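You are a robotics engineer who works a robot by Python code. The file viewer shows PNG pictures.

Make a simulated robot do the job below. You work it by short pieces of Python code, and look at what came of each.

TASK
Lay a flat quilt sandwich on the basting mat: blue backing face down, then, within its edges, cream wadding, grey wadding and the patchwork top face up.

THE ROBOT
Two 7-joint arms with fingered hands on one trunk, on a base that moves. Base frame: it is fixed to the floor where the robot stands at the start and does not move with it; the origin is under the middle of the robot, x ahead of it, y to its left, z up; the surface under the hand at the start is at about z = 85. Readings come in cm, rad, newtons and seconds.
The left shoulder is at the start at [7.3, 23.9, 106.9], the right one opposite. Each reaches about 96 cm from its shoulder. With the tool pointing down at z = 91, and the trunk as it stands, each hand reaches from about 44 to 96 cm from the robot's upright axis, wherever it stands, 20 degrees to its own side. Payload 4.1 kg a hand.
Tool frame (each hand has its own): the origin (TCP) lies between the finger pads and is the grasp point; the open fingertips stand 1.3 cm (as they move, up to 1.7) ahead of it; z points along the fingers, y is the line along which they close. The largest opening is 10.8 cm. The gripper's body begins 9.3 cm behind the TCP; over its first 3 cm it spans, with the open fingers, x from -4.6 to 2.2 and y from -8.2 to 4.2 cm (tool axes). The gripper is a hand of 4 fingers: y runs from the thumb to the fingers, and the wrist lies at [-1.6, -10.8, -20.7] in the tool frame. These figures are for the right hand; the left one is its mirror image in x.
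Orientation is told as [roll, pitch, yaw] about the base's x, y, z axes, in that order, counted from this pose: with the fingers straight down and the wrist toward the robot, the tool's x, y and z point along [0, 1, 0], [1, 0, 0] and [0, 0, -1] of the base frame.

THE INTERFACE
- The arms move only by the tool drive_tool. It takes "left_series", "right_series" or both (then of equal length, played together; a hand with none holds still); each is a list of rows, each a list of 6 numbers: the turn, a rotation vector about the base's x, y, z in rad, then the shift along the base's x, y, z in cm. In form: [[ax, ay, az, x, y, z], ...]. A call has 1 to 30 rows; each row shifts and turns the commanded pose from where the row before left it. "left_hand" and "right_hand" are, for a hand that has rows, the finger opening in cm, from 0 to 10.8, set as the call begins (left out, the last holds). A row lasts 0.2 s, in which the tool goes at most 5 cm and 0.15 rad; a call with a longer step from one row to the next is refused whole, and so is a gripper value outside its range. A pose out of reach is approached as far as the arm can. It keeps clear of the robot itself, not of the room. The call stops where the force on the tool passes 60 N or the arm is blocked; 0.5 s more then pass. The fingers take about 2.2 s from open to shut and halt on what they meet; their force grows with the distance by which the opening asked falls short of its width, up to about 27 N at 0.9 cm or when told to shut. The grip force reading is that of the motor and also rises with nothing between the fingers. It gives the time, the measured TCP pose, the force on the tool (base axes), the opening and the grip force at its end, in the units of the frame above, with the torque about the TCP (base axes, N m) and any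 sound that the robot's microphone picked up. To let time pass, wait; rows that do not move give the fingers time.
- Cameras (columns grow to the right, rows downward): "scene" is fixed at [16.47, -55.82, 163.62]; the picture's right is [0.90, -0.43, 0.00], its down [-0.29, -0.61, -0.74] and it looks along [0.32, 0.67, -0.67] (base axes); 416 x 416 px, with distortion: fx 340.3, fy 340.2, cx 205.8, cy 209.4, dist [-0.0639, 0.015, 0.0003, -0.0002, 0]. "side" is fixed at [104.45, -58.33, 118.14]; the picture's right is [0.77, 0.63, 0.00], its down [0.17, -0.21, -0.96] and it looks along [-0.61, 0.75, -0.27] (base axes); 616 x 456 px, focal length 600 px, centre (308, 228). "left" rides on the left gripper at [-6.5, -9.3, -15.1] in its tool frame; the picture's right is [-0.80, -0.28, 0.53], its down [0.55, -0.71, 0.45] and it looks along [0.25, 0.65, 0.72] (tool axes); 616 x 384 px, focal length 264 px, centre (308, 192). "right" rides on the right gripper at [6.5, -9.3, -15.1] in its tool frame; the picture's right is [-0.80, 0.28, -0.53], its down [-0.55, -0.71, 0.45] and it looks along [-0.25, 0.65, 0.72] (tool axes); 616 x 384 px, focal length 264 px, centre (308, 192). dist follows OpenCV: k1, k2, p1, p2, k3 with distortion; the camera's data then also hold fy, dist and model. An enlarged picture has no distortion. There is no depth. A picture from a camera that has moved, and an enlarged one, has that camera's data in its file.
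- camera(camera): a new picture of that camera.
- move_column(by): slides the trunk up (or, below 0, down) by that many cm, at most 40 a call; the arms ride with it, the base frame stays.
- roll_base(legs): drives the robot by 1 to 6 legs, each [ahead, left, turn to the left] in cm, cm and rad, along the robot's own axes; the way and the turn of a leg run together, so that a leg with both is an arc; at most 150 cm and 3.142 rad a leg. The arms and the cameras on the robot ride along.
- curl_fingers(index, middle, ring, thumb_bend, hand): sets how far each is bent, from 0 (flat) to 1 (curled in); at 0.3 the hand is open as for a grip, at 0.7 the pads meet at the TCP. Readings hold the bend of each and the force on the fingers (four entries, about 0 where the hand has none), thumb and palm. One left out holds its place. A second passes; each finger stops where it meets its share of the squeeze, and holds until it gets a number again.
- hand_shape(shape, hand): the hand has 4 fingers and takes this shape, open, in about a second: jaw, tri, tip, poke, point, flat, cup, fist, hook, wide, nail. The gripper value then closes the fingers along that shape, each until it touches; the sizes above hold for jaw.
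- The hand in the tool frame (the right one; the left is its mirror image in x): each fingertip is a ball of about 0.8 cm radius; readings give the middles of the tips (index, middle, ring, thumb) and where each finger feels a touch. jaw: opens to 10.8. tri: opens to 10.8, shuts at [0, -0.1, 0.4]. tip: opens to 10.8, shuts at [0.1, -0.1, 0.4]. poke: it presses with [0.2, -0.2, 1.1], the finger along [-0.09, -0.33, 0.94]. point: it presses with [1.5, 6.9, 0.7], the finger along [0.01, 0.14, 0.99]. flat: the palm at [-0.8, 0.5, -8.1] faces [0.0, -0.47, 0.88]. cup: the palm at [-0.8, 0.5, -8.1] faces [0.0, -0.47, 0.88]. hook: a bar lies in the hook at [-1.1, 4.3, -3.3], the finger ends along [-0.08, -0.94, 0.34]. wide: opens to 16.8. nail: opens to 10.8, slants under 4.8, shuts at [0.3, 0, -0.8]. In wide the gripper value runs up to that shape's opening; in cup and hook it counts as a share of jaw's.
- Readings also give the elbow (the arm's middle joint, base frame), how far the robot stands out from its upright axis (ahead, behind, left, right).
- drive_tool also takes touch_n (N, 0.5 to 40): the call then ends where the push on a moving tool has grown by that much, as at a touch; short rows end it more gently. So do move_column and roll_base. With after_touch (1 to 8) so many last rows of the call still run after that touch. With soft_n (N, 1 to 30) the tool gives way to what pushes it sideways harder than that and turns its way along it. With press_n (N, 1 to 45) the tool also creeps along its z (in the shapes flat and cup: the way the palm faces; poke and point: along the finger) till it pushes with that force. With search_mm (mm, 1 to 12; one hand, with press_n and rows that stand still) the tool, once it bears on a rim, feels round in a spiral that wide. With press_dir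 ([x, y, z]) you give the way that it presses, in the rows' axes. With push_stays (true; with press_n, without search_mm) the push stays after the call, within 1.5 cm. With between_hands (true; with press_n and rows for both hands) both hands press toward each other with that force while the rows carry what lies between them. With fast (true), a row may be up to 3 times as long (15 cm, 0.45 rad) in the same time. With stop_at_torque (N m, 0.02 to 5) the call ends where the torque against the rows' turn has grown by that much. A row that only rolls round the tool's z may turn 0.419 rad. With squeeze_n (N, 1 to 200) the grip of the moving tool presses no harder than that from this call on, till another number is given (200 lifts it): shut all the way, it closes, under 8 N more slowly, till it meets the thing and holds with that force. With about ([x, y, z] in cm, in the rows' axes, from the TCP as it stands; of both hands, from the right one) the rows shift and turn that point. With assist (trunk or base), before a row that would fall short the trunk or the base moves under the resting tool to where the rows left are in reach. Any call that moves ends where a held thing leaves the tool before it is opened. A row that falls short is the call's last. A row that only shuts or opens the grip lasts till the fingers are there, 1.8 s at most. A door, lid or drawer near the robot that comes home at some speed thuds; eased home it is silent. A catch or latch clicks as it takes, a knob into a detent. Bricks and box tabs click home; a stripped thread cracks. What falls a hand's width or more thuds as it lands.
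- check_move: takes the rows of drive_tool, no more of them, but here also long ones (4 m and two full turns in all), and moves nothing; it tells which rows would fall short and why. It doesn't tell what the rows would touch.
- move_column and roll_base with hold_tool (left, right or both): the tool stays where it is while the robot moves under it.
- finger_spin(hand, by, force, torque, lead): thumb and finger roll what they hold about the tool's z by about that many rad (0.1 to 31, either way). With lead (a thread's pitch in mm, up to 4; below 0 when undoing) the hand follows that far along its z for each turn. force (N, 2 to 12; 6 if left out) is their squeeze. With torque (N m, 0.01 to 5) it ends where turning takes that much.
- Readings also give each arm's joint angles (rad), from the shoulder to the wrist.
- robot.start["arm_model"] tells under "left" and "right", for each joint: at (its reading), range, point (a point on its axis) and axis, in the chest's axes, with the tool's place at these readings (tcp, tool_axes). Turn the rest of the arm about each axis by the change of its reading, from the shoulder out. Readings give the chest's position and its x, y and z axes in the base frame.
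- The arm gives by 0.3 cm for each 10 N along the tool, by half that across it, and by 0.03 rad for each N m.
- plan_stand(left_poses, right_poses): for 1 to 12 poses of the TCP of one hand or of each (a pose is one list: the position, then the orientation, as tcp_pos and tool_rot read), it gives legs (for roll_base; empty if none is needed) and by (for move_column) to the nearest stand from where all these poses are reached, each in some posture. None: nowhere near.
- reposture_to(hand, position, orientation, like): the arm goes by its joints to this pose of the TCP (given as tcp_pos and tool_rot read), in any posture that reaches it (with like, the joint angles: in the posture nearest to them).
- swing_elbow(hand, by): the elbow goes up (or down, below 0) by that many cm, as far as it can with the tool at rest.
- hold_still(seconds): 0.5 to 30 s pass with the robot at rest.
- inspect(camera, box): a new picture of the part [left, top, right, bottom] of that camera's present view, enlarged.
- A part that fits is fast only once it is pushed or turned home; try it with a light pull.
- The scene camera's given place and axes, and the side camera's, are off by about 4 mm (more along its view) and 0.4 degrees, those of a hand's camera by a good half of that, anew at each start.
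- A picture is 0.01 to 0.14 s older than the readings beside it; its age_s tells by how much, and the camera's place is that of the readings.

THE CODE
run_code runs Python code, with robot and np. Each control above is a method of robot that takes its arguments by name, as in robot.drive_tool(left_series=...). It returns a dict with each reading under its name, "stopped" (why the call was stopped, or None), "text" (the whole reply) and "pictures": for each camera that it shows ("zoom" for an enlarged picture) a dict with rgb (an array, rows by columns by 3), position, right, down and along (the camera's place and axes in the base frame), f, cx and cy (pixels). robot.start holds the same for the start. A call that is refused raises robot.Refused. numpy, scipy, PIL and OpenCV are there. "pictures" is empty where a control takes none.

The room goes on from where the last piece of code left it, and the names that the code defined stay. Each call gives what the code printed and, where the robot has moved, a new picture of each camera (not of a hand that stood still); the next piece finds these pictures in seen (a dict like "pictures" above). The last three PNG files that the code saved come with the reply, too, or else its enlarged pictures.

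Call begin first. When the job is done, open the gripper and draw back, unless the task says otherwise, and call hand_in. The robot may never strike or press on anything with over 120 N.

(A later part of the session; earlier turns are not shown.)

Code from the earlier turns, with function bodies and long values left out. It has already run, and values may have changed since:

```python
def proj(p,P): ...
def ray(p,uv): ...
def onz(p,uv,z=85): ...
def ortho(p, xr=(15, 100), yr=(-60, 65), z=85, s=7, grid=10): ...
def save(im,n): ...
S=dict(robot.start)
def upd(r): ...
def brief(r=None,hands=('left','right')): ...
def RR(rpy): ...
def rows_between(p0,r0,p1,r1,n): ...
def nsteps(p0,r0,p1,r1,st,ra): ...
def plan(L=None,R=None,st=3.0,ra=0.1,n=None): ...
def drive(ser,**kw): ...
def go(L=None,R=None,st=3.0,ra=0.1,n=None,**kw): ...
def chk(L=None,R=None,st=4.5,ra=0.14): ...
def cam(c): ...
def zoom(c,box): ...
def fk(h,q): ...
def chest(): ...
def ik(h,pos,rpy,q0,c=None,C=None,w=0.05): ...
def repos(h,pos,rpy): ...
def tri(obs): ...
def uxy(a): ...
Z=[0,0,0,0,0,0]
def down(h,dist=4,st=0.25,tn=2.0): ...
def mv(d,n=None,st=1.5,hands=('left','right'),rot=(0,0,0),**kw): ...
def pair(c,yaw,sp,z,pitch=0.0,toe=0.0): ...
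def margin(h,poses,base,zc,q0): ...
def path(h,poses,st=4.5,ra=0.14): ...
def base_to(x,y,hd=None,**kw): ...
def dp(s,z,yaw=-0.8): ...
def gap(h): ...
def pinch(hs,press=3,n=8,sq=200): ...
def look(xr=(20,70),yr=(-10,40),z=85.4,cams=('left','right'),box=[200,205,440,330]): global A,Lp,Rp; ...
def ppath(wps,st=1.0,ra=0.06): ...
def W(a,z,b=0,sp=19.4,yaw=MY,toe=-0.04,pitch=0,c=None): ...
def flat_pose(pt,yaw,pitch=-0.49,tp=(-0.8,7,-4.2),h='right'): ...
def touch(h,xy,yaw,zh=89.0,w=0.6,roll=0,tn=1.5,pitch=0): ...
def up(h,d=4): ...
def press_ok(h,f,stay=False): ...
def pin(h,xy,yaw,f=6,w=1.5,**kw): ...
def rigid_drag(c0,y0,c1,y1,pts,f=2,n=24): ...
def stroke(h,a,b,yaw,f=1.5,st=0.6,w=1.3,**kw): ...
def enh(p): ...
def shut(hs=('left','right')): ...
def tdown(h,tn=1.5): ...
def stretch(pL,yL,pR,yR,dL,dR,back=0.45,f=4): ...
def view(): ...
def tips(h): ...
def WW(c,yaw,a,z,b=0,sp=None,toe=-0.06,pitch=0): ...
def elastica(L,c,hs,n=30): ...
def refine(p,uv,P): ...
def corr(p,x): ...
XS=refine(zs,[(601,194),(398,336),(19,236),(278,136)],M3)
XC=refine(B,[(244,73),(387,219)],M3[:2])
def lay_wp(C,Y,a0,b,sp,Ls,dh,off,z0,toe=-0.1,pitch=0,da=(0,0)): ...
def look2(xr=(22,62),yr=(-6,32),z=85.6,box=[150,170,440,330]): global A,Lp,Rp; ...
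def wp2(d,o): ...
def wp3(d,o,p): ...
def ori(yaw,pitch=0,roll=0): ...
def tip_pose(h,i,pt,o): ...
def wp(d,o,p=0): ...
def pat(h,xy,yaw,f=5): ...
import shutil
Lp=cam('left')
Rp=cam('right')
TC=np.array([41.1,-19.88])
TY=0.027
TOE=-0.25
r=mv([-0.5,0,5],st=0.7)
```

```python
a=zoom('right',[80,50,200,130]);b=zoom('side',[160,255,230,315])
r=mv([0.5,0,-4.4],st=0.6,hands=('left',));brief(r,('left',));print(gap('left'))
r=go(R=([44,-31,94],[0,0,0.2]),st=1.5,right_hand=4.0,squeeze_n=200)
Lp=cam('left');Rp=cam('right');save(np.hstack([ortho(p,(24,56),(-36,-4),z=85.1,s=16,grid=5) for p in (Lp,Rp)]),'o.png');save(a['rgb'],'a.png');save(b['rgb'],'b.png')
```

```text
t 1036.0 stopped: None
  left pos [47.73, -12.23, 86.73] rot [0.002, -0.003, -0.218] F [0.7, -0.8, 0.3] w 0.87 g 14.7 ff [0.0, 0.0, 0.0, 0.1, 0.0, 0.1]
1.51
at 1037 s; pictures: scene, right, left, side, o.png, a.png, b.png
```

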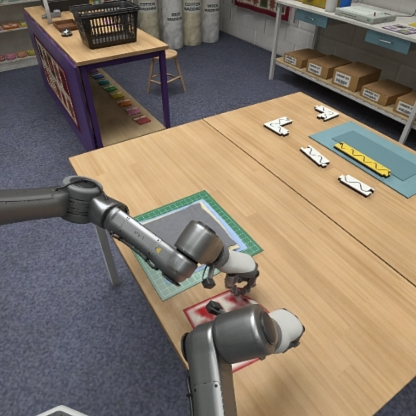

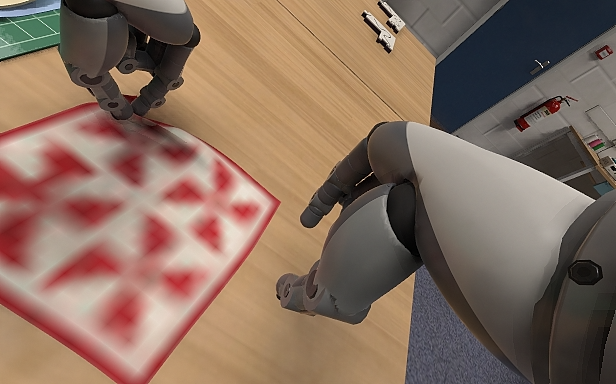

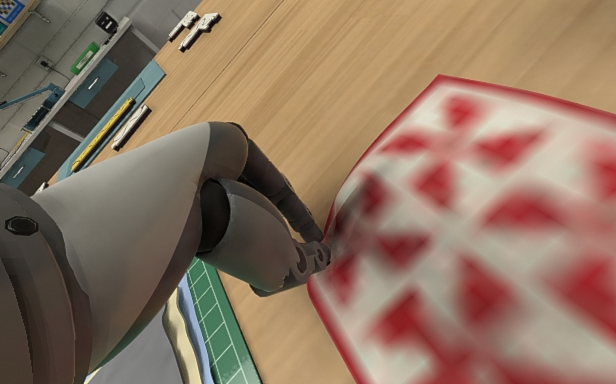

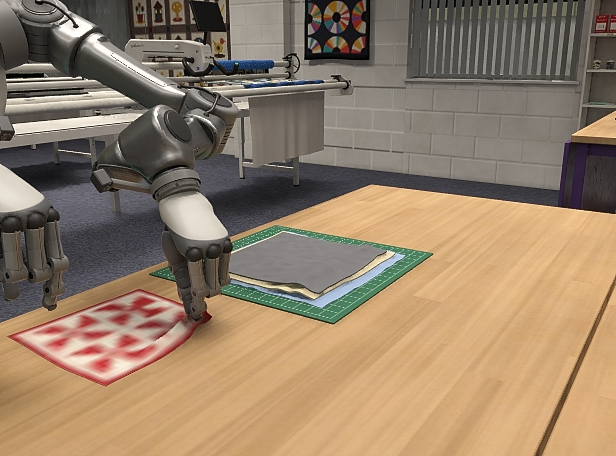

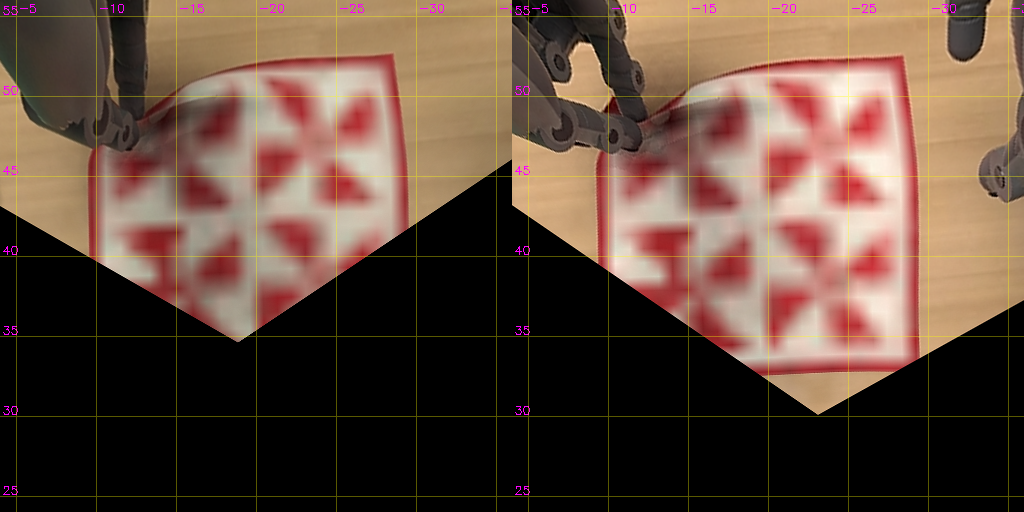

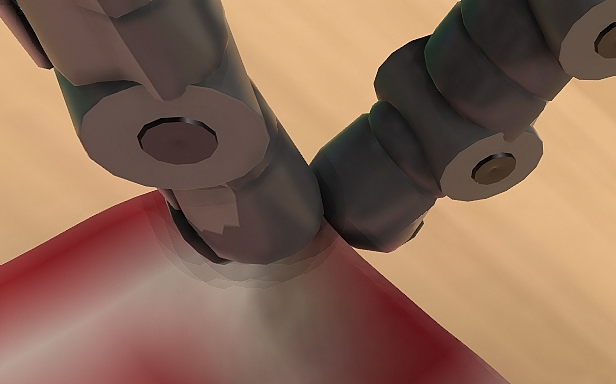

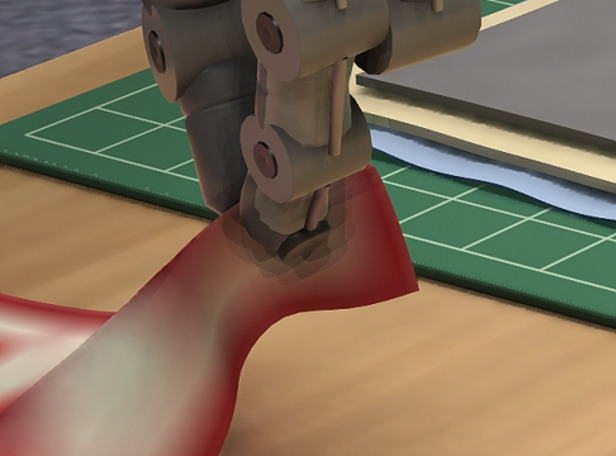

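```python
r=mv([0.3,0,1.5],st=0.6,hands=('left',))
r=upd(robot.drive_tool(left_series=[[0,0,0,0.3,-0.05,0.1]]*6,left_hand=5,squeeze_n=200))
r=mv([0,0,4],st=1,hands=('left',))
r=go(L=([38,-7,99],[0,0,0.0]),R=([38.5,-32,99],[0,0,0.05]),st=2,left_hand=4.5,right_hand=4.5)
Lp=cam('left');Rp=cam('right');save(np.hstack([ortho(p,(24,56),(-36,-4),z=85.1,s=16,grid=5) for p in (Lp,Rp)]),'o.png')
```

```text
at 1043 s; pictures: scene, right, left, side, o.png
```

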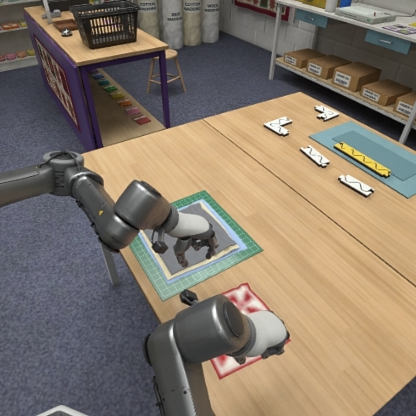

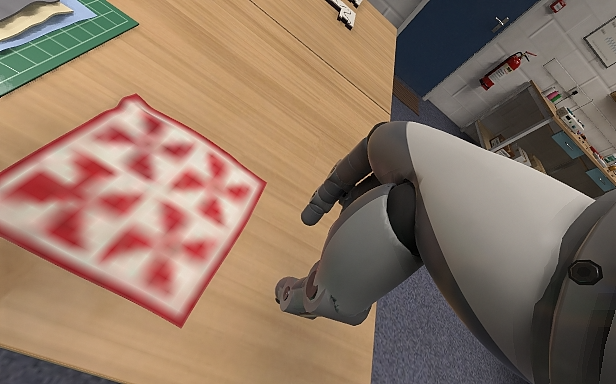

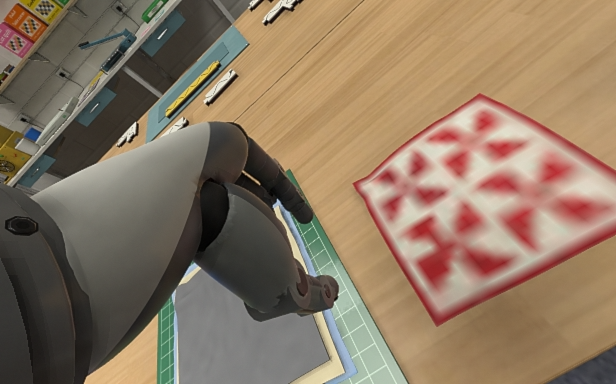

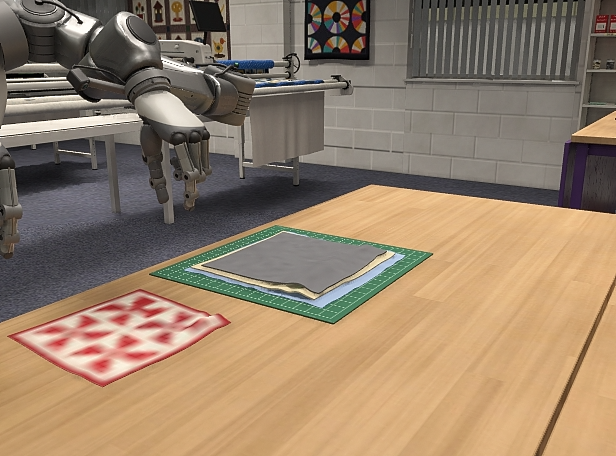

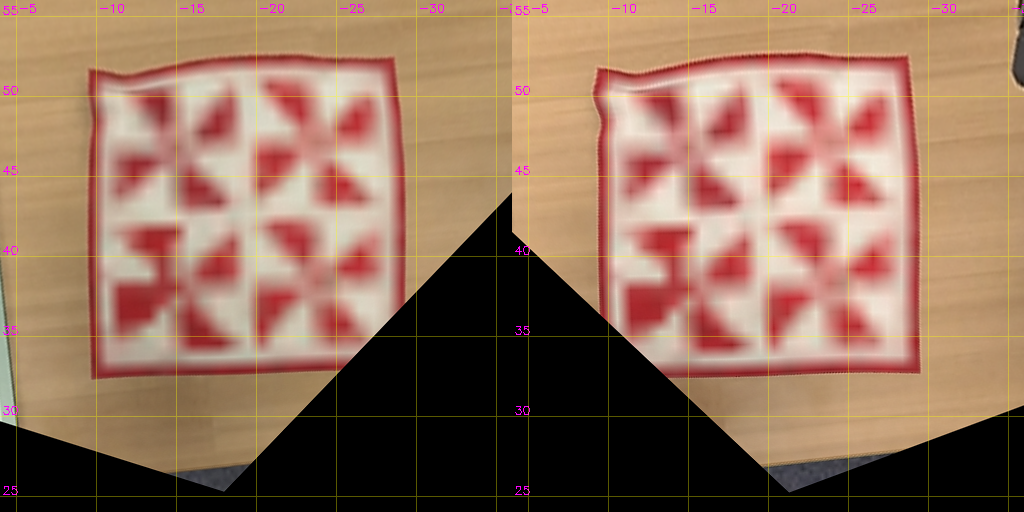

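```python
def pinch1(h,press=3.5,sq=15):
    r=upd(robot.drive_tool(**{h+'_series':[Z]*3},press_n=press))
    for i in range(4):
        r=upd(robot.drive_tool(**{h+'_series':[Z]*9},press_n=press,squeeze_n=sq,**{h+'_hand':0}))
        if not r['stopped'] and r[h+'_gripper_force']>0.7*sq: break
    brief(r,(h,));print(h,'gap',gap(h),S[h+'_fingertips'][0],S[h+'_fingertips'][3])
gL=[47.9,-11.9];gR=[49.0,-26.7]
print(robot.check_move(**plan(L=([*gL,86.4],[0,0,TY-0.25]),R=([*gR,86.4],[0,0,TY+0.25]),st=4.5))['text'])
r=go(L=([*gL,90],[0,0,TY-0.25]),R=([*gR,90],[0,0,TY+0.25]),st=2,left_hand=4.5,right_hand=4.5)
r=go(L=([*gL,88],[0,0,TY-0.25]),R=([*gR,88],[0,0,TY+0.25]),st=0.5)
tdown('left');r=tdown('right');brief(r);print(tips('left'),tips('right'))
pinch1('right');pinch1('left')
r=mv([-0.5,0,5],st=0.7);brief(r);print(gap('left'),gap('right'))
a=zoom('side',[20,240,260,400]);b=zoom('right',[80,50,200,130]);c=zoom('left',[420,50,540,130])
```

```text
every row is in reach
left fingertips at the last pose, as now bent (base frame): [[50.8, -12.6, 85.8], [47.7, -11.0, 91.4], [47.9, -9.2, 92.3], [44.9, -11.0, 86.0]]
right fingertips at the last pose, as now bent (base frame): [[51.9, -25.8, 85.9], [48.8, -27.6, 91.5], [49.0, -29.4, 92.4], [46.1, -27.8, 86.1]]
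t 1051.3 stopped: stopped in row 9 (right hand): the force on the tool changed by as much as was asked; the commanded pose now lies on the row's line, as far along as the tool got
  left pos [48.03, -11.93, 86.41] rot [0.0, -0.002, -0.223] F [0.2, -0.1, 0.1] w 4.54 g 0.0 ff [0.0, 0.0, 0.0, 0.1, 0.1, 0.0]
  right pos [48.93, -26.66, 86.4] rot [-0.002, 0.0, 0.27] F [-0.4, -0.2, -0.7] w 4.36 g 0.1 ff [0.4, 0.0, 0.1, 0.1, 0.0, 0.0]
[array([ 50.93, -12.56,  86.04]), array([ 45.12, -10.95,  86.1 ])] [array([ 51.76, -25.91,  85.9 ]), array([ 46.02, -27.7 ,  86.11])]
t 1056.8 stopped: None
  right pos [48.94, -26.81, 86.46] rot [0.0, 0.0, 0.272] F [0.7, -0.4, 3.0] w 0.0 g 15.3 ff [0.1, 0.1, 0.0, 0.0, 0.1, 0.1]
right gap 1.44 [0.1, 0.64, 0.52] [0.12, -0.8, 0.41]
t 1062.5 stopped: None
  left pos [47.91, -11.87, 86.51] rot [0.001, -0.001, -0.223] F [0.5, -0.5, 4.2] w 0.01 g 14.5 ff [0.0, 0.1, 0.0, 0.0, 0.1, 0.1]
left gap 1.52 [-0.17, 0.4, 0.56] [-0.11, -1.12, 0.52]
t 1064.6 stopped: None
  left pos [47.39, -11.9, 91.27] rot [0.0, -0.002, -0.222] F [0.1, 0.9, -0.2] w 0.01 g 15.0 ff [0.0, 0.0, 0.0, 0.0, 0.0, 0.0]
  right pos [48.3, -26.76, 91.28] rot [-0.002, 0.0, 0.27] F [0.5, 0.1, -0.6] w 0.0 g 15.1 ff [0.0, 0.1, 0.1, 0.1, 0.0, 0.0]
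1.6 1.49
at 1065 s; pictures: scene, right, left, side, 748_zoom.png, 749_zoom.png, 750_zoom.png
```

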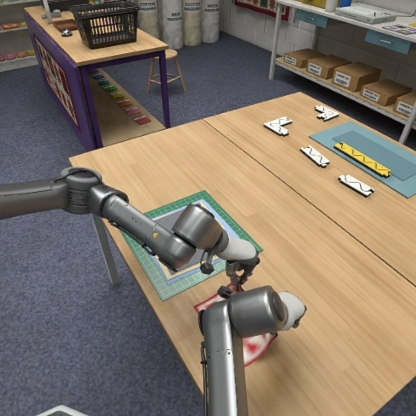

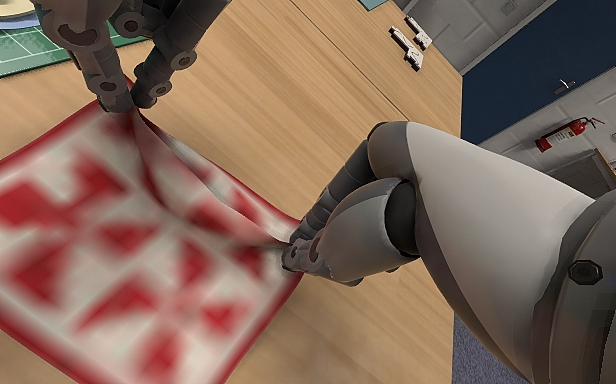

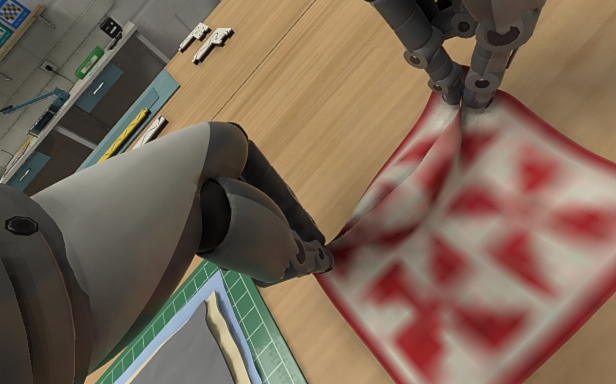

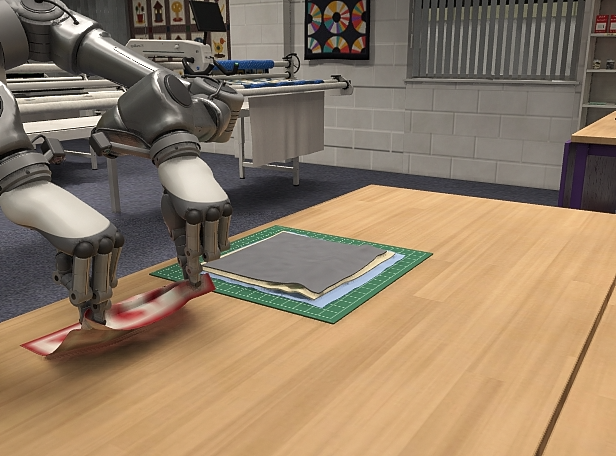

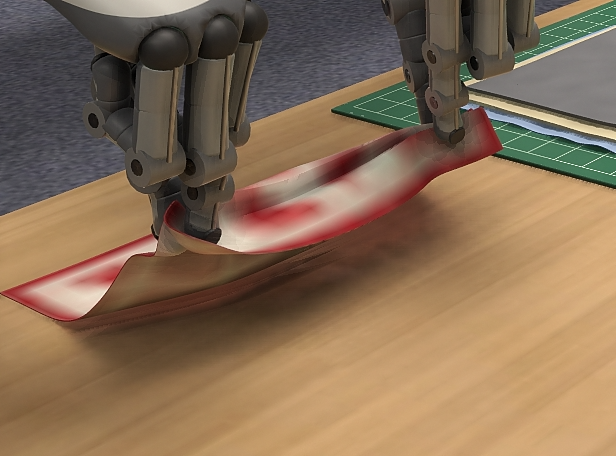

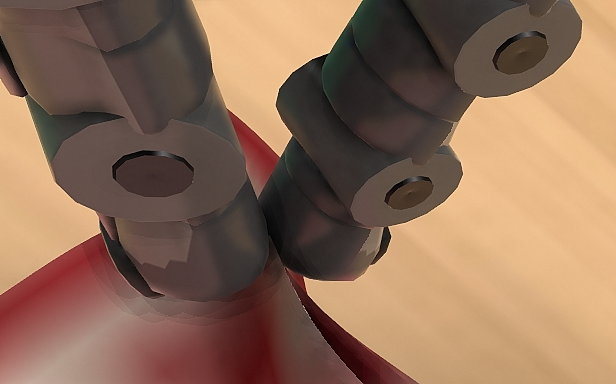

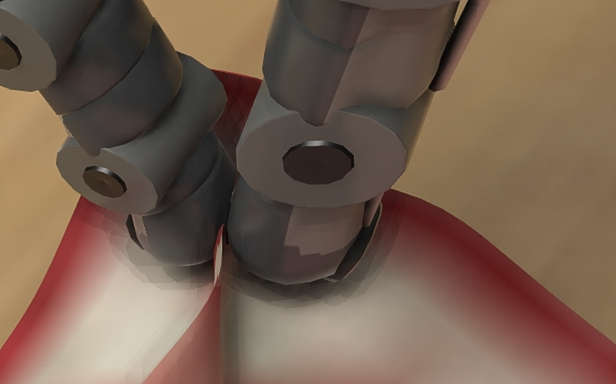

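```python
TC=np.array([42.4,-19.45]);TY=0.05;SP=15.1;TOE=-0.25
for a_,z_ in((3,96),(-1,101),(-3,106)):
    r=drive(ppath([WW(TC,TY,a_,z_,toe=TOE)],st=0.8));print(gap('left'),gap('right'),r['left_contact_force'],r['right_contact_force'],r['stopped'])
    if min(gap('left'),gap('right'))<1.3 or r['stopped']: break
upd(robot.hold_still(seconds=1.5));brief()
a=zoom('side',[0,140,240,340])
```

```text
1.6 1.42 [0.6, -0.5, 0.1] [0.7, 0.4, -0.5] None
1.6 1.42 [0.1, 0.0, -0.7] [0.9, 0.5, 1.0] None
1.5 1.42 [0.9, 0.1, -0.5] [0.0, 1.0, 0.0] None
t 1075.8 stopped: None
  left pos [39.12, -12.11, 106.01] rot [-0.002, -0.006, -0.2] F [-0.6, -0.5, -0.1] w 0.01 g 14.7 ff [0.1, 0.0, 0.1, 0.1, 0.0, 0.1]
  right pos [39.75, -27.17, 106.13] rot [0.001, -0.001, 0.297] F [-0.3, -0.6, -0.2] w 0.0 g 15.1 ff [0.1, 0.1, 0.0, 0.0, 0.0, 0.0]
at 1076 s; pictures: scene, right, left, side, 756_zoom.png
```

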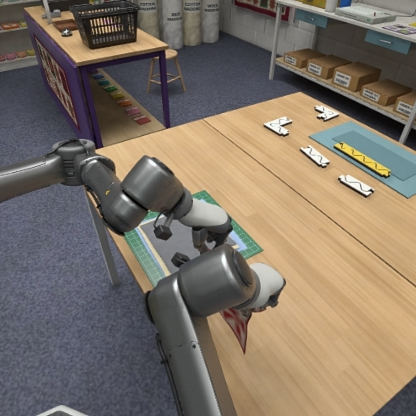

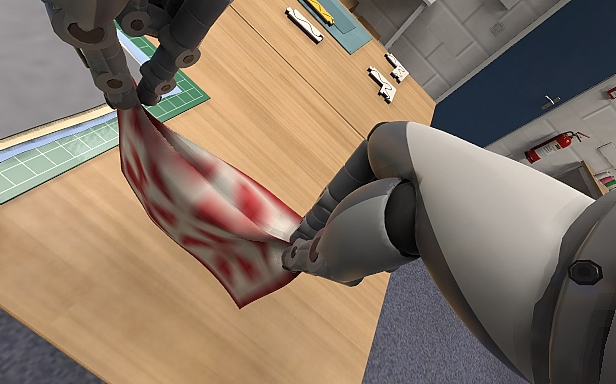

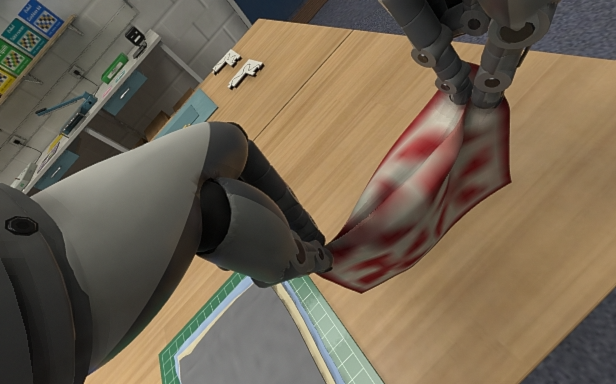

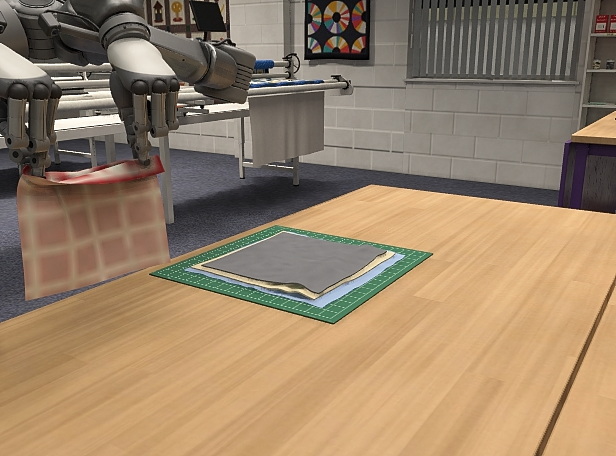

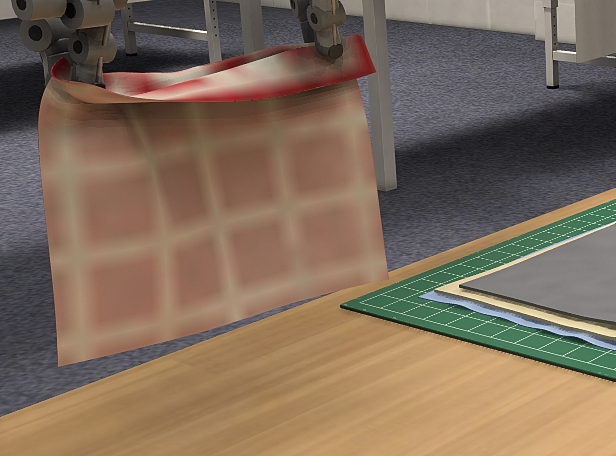

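```python
r=mv([0,0,2],st=1)
base_to(-24,8,0.07)
SC=np.array([43.35,13.3]);SY=0.085
r=drive(ppath([WW(SC,SY,-9.3,106,toe=TOE)],st=1.0));r=drive(ppath([WW(SC,SY,-9.5,103.5,toe=TOE)],st=0.5));upd(robot.hold_still(seconds=2.5));brief();print(gap('left'),gap('right'))
A=zoom('side',[160,200,320,320]);Lp=cam('left');Rp=cam('right');B=zoom('scene',[105,190,215,300])
save(np.hstack([ortho(p,(22,62),(-6,32),z=86.1,s=16,grid=5) for p in (Lp,Rp)]),'o.png');save(A['rgb'],'a.png');save(B['rgb'],'b.png')
```

```text
[-23.62, 8.3, 0.074] None
t 1088.7 stopped: None
  left pos [33.04, 20.13, 103.56] rot [0.001, -0.002, -0.167] F [0.5, -0.4, -0.1] w 0.01 g 14.6 ff [0.1, 0.0, 0.1, 0.0, 0.0, 0.0]
  right pos [34.53, 5.14, 103.57] rot [0.0, -0.005, 0.33] F [-0.3, -1.0, 0.1] w 0.0 g 15.5 ff [0.0, 0.0, 0.1, 0.0, 0.1, 0.0]
1.58 1.42
at 1089 s; pictures: scene, right, left, side, o.png, a.png, b.png
```

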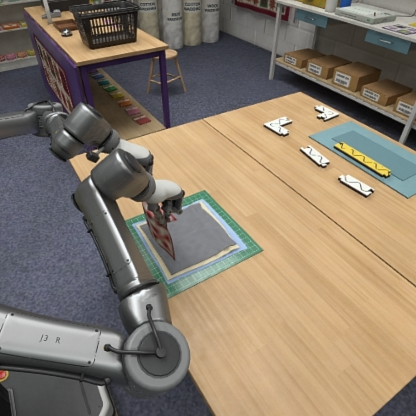

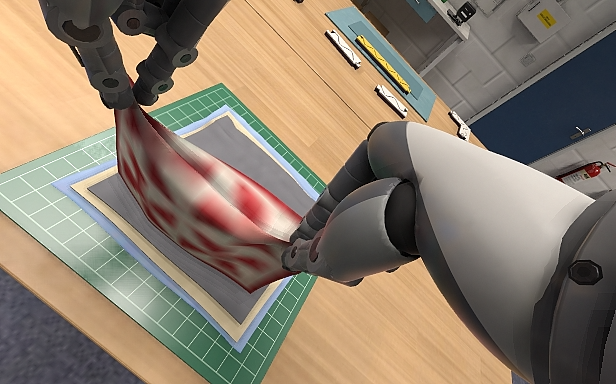

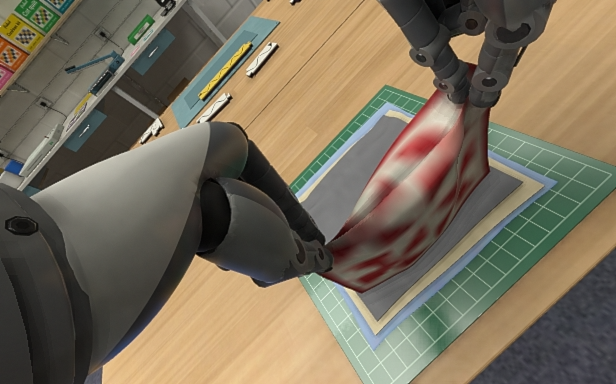

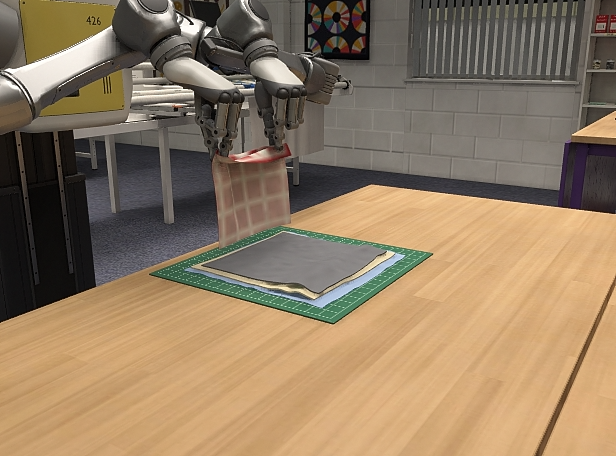

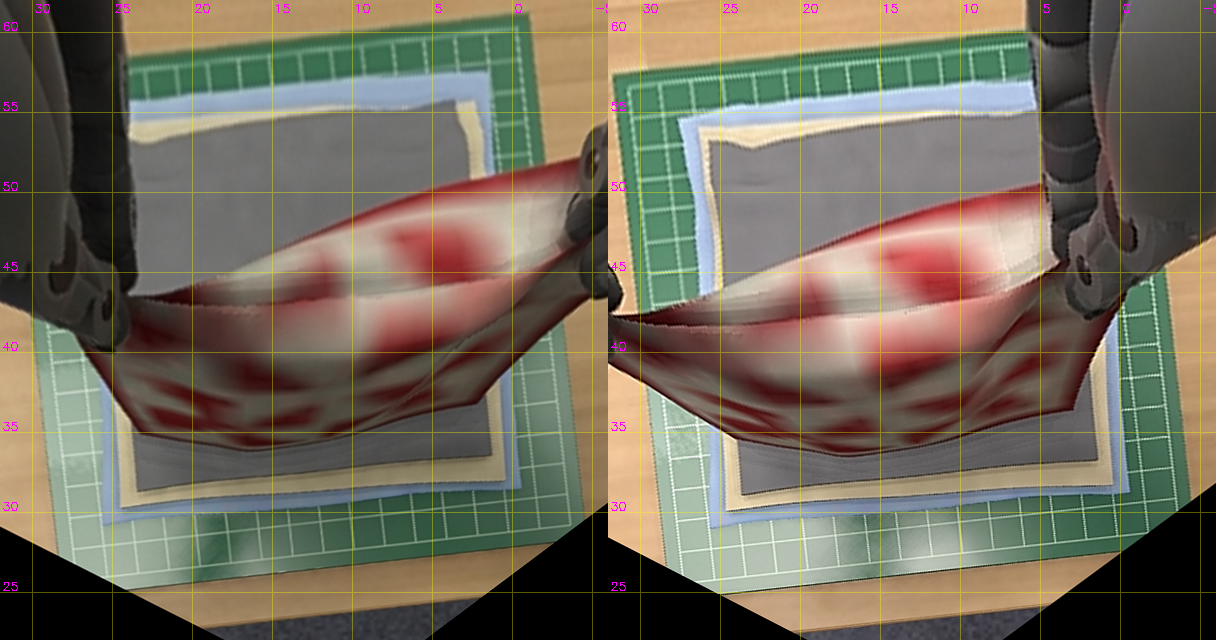

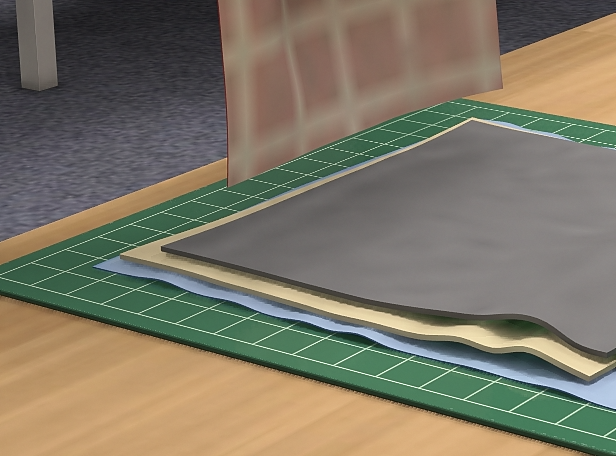

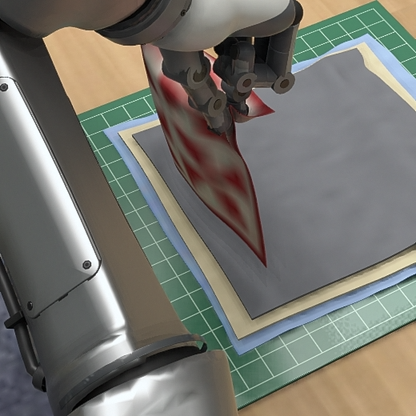

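```python
A2,B2=corr(A,XS),corr(B,XC)
print(tri([(A2,(228,186)),(B2,(266,268)),(Rp,(250,293)),(Lp,(490,171))]),tri([(A2,(503,89)),(Lp,(362,293)),(Rp,(118,172))]))
ux,uy=uxy(SY);print(SC-9.9*ux-9.85*uy,SC-9.9*ux+9.85*uy,SC-9.9*ux)
```

```text
(array([35.36,  3.36, 88.8 ]), [0.743159982503295, 3.4634687634959396, 0.5401843045215388, 2.2642935031347653]) (array([33.88, 22.73, 88.52]), [2.932921407488418, 1.3499689743407775, 1.7079649052696342])
[34.32  2.65] [32.65 22.27] [33.49 12.46]
at 1089 s; pictures: none, as the robot has not moved
```

```python
LAY=dict(C=SC,Y=SY,a0=-9.9,b=-0.5,sp=15.1,Ls=(15.05,14.85),z0=86.15,toe=TOE)
r=drive(ppath([wp(-1.2,0.3)],st=0.3));upd(robot.hold_still(seconds=1.5))
r=drive(ppath([wp(0.1,0.3)],st=0.25));upd(robot.hold_still(seconds=0.5))
r=drive(ppath([wp(0.5,2.7,0.06),wp(1.3,4.5,0.13),wp(2.6,6.2,0.2),wp(4.3,7.8,0.25)],st=0.5));brief(r);print(gap('left'),gap('right'))
look2(z=86.2)
```

```text
t 1102.0 stopped: None
  left pos [40.72, 20.15, 97.07] rot [-0.005, 0.252, -0.168] F [0.5, -0.8, 0.4] w 0.01 g 15.0 ff [0.0, 0.0, 0.0, 0.0, 0.1, 0.1]
  right pos [41.9, 5.2, 96.64] rot [0.007, 0.252, 0.341] F [0.6, 0.4, 0.2] w 0.0 g 14.8 ff [0.1, 0.0, 0.1, 0.1, 0.1, 0.1]
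1.58 1.42
at 1102 s; pictures: scene, right, left, side, o.png, a.png
```

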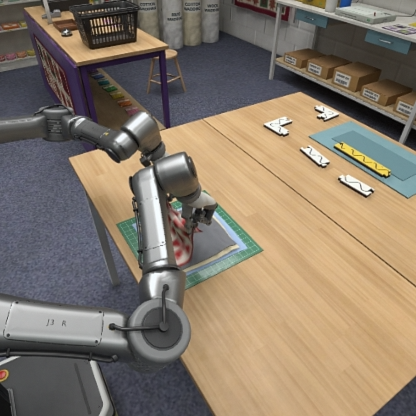

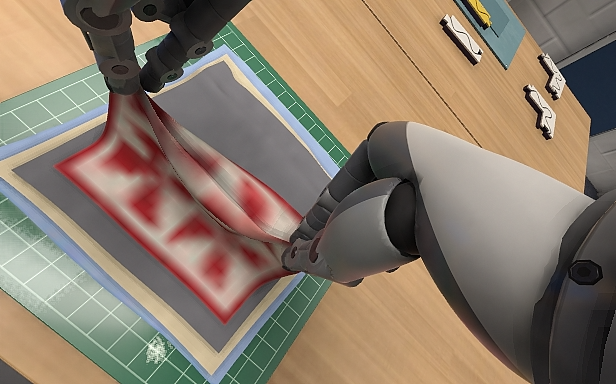

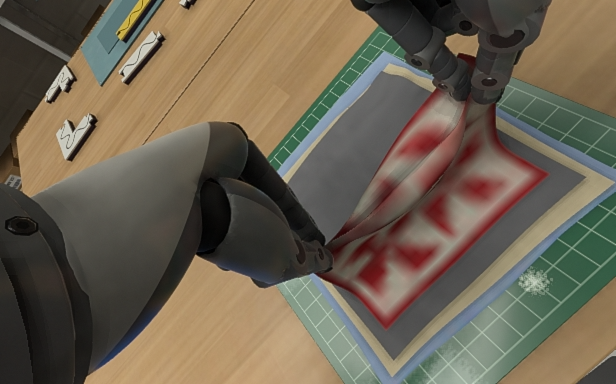

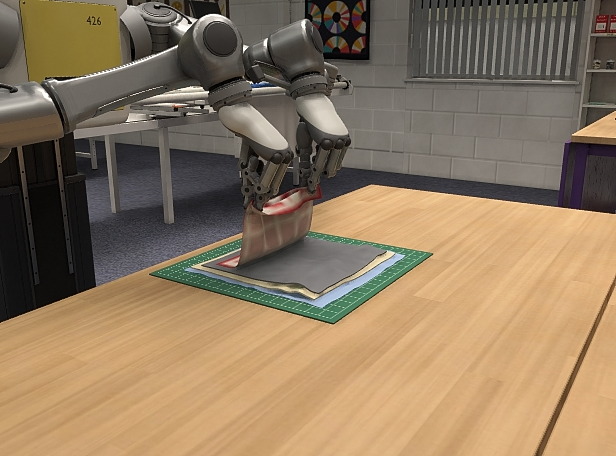

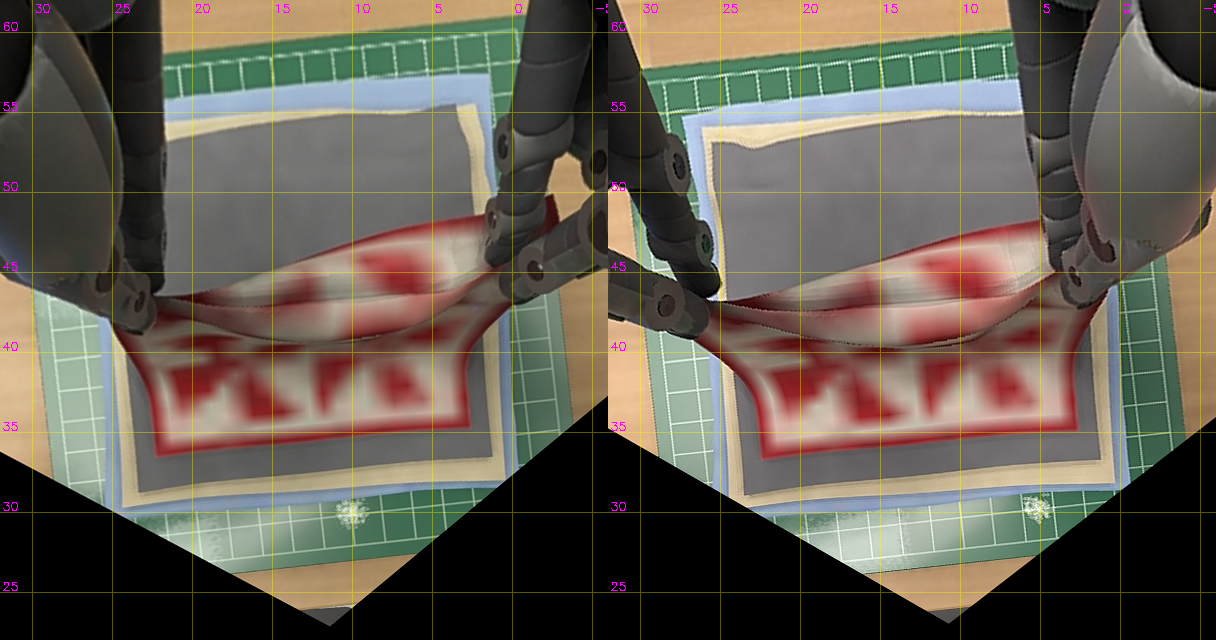

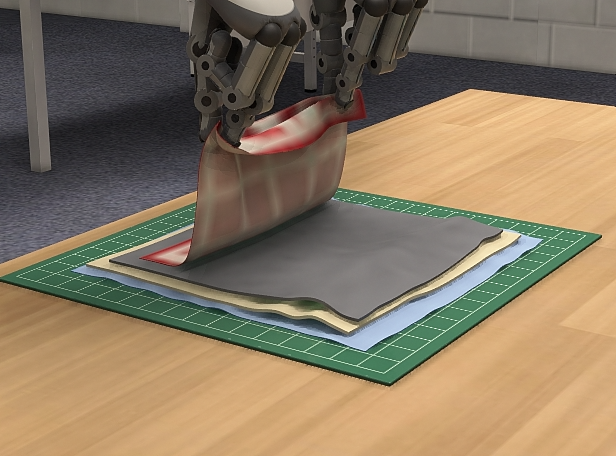

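```python
print(LAY)
brief()
```

```text
{'C': array([43.35, 13.3 ]), 'Y': 0.085, 'a0': -9.9, 'b': -0.5, 'sp': 15.1, 'Ls': (15.05, 14.85), 'z0': 86.15, 'toe': -0.25}
t 1102.0 stopped: None
  left pos [40.72, 20.15, 97.07] rot [-0.005, 0.252, -0.168] F [0.5, -0.8, 0.4] w 0.01 g 15.0 ff [0.0, 0.0, 0.0, 0.0, 0.1, 0.1]
  right pos [41.9, 5.2, 96.64] rot [0.007, 0.252, 0.341] F [0.6, 0.4, 0.2] w 0.0 g 14.8 ff [0.1, 0.0, 0.1, 0.1, 0.1, 0.1]
at 1102 s; pictures: none, as the robot has not moved
```

```python
print(gap('left'),gap('right'))
A=zoom('side',[150,120,440,330]);B=zoom('scene',[105,160,275,330]);Lp=cam('left');Rp=cam('right')
save(A['rgb'],'a.png');save(B['rgb'],'b.png');save(np.vstack([Lp['rgb'],Rp['rgb']]),'o.png')
```

```text
1.58 1.42
at 1105 s; pictures: a.png, b.png, o.png
```

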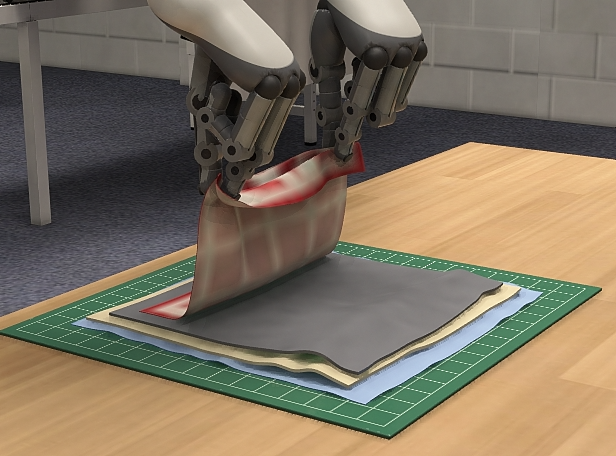

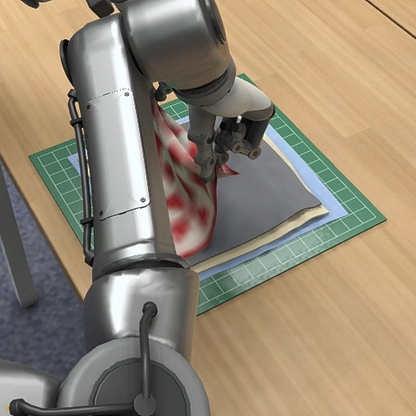

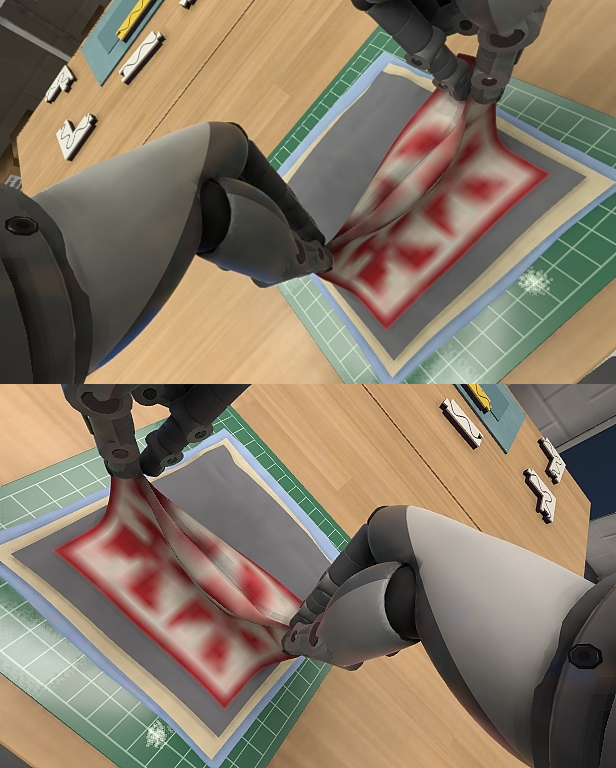

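```python
r=drive(ppath([wp(2.6,6.2,.2),wp(1.3,4.5,.13),wp(.5,2.7,.06),wp(.1,.3),wp(-1.2,.3)],st=0.7));brief(r)
print(gap('left'),gap('right'))
LAY['a0']=-10.7
r=drive(ppath([wp(-1.2,.3)],st=0.3));brief(r)
robot.hold_still(seconds=1)
A=zoom('side',[150,100,440,330]);Lp=cam('left');Rp=cam('right')
save(A['rgb'],'a.png');save(np.vstack([Lp['rgb'],Rp['rgb']]),'o.png')
```

```text
t 1112.0 stopped: None
  left pos [33.27, 19.59, 102.3] rot [-0.004, 0.002, -0.165] F [-0.1, -0.6, -0.5] w 0.01 g 15.1 ff [0.1, 0.0, 0.1, 0.0, 0.1, 0.0]
  right pos [34.28, 4.33, 102.33] rot [-0.001, 0.001, 0.33] F [0.1, -0.1, 0.9] w 0.0 g 15.0 ff [0.1, 0.1, 0.0, 0.0, 0.0, 0.0]
1.58 1.54
t 1113.2 stopped: None
  left pos [32.4, 19.33, 102.3] rot [0.004, 0.0, -0.167] F [-1.0, -0.1, -0.3] w 0.01 g 14.9 ff [0.0, 0.0, 0.0, 0.1, 0.0, 0.0]
  right pos [33.68, 4.46, 102.3] rot [-0.004, 0.002, 0.331] F [-0.3, -0.1, -0.6] w 0.0 g 14.3 ff [0.1, 0.0, 0.0, 0.0, 0.0, 0.0]
at 1114 s; pictures: scene, right, left, side, a.png, o.png
```

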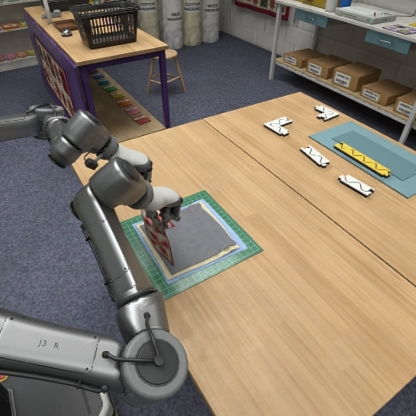

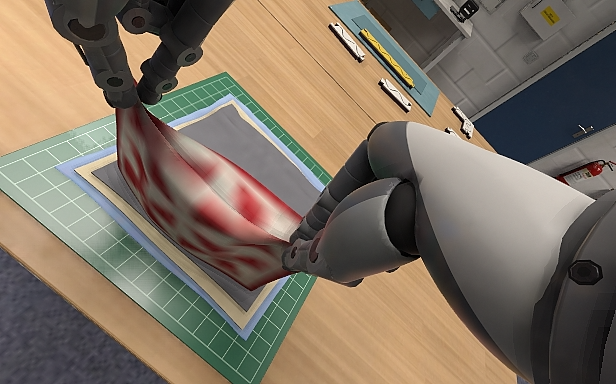

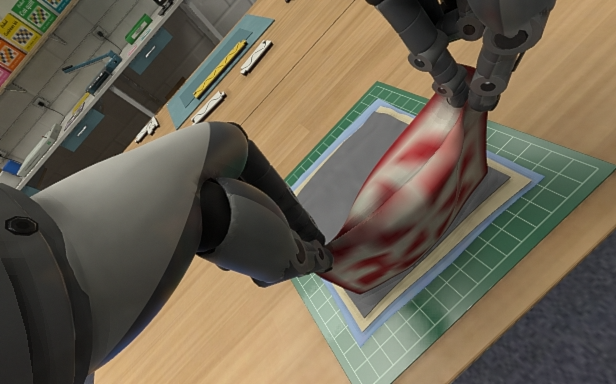

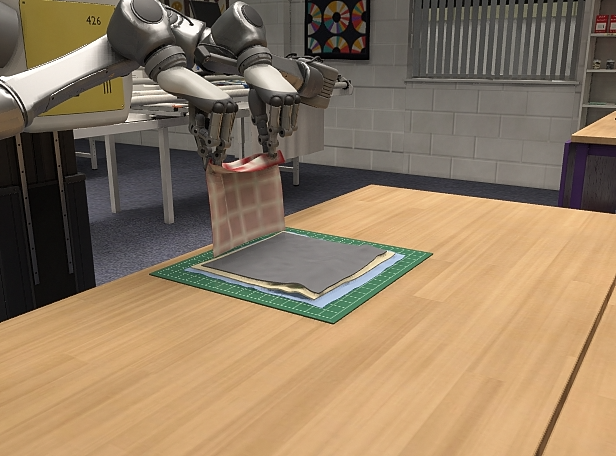

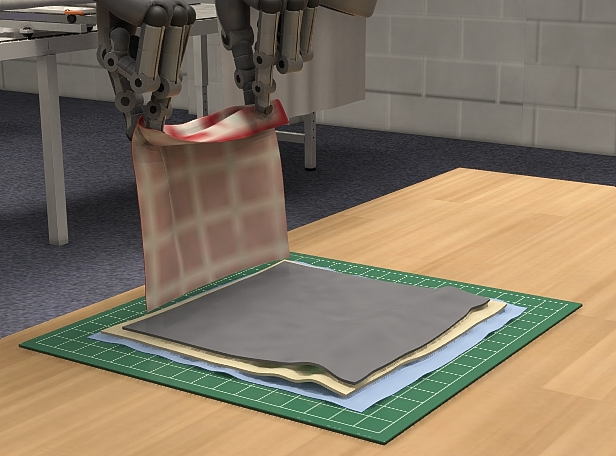

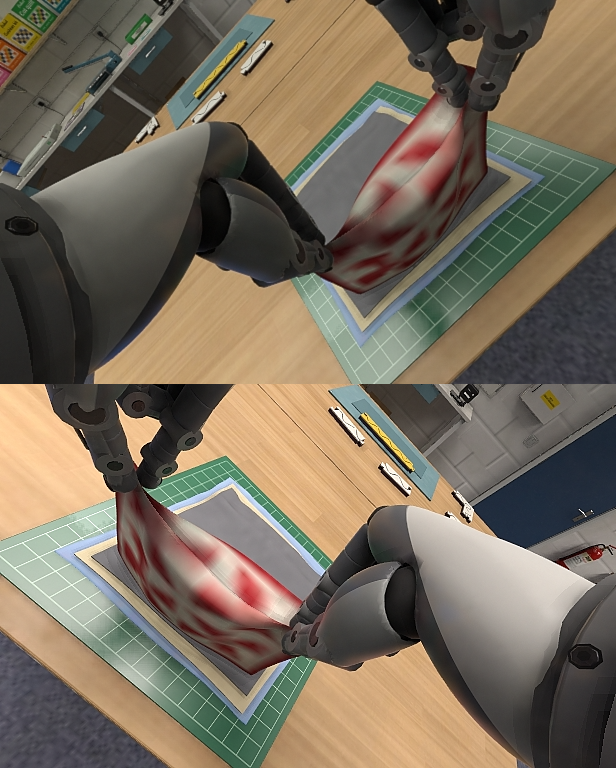

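```python
r=drive(ppath([wp(.1,.3),wp(.5,2.7,.06),wp(1.3,4.5,.13),wp(2.6,6.2,.2),wp(4.3,7.8,.25)],st=0.5));brief(r)
print(gap('left'),gap('right'))
look2(z=86.2,box=[150,120,440,330])
```

```text
t 1122.2 stopped: None
  left pos [39.7, 20.03, 96.87] rot [-0.007, 0.245, -0.166] F [0.1, -0.4, 0.0] w 0.01 g 14.6 ff [0.0, 0.1, 0.1, 0.1, 0.0, 0.0]
  right pos [41.24, 5.11, 96.44] rot [0.003, 0.241, 0.344] F [0.9, 0.7, -0.3] w 0.0 g 15.1 ff [0.0, 0.1, 0.1, 0.0, 0.0, 0.1]
1.57 1.41
at 1122 s; pictures: scene, right, left, side, o.png, a.png
```

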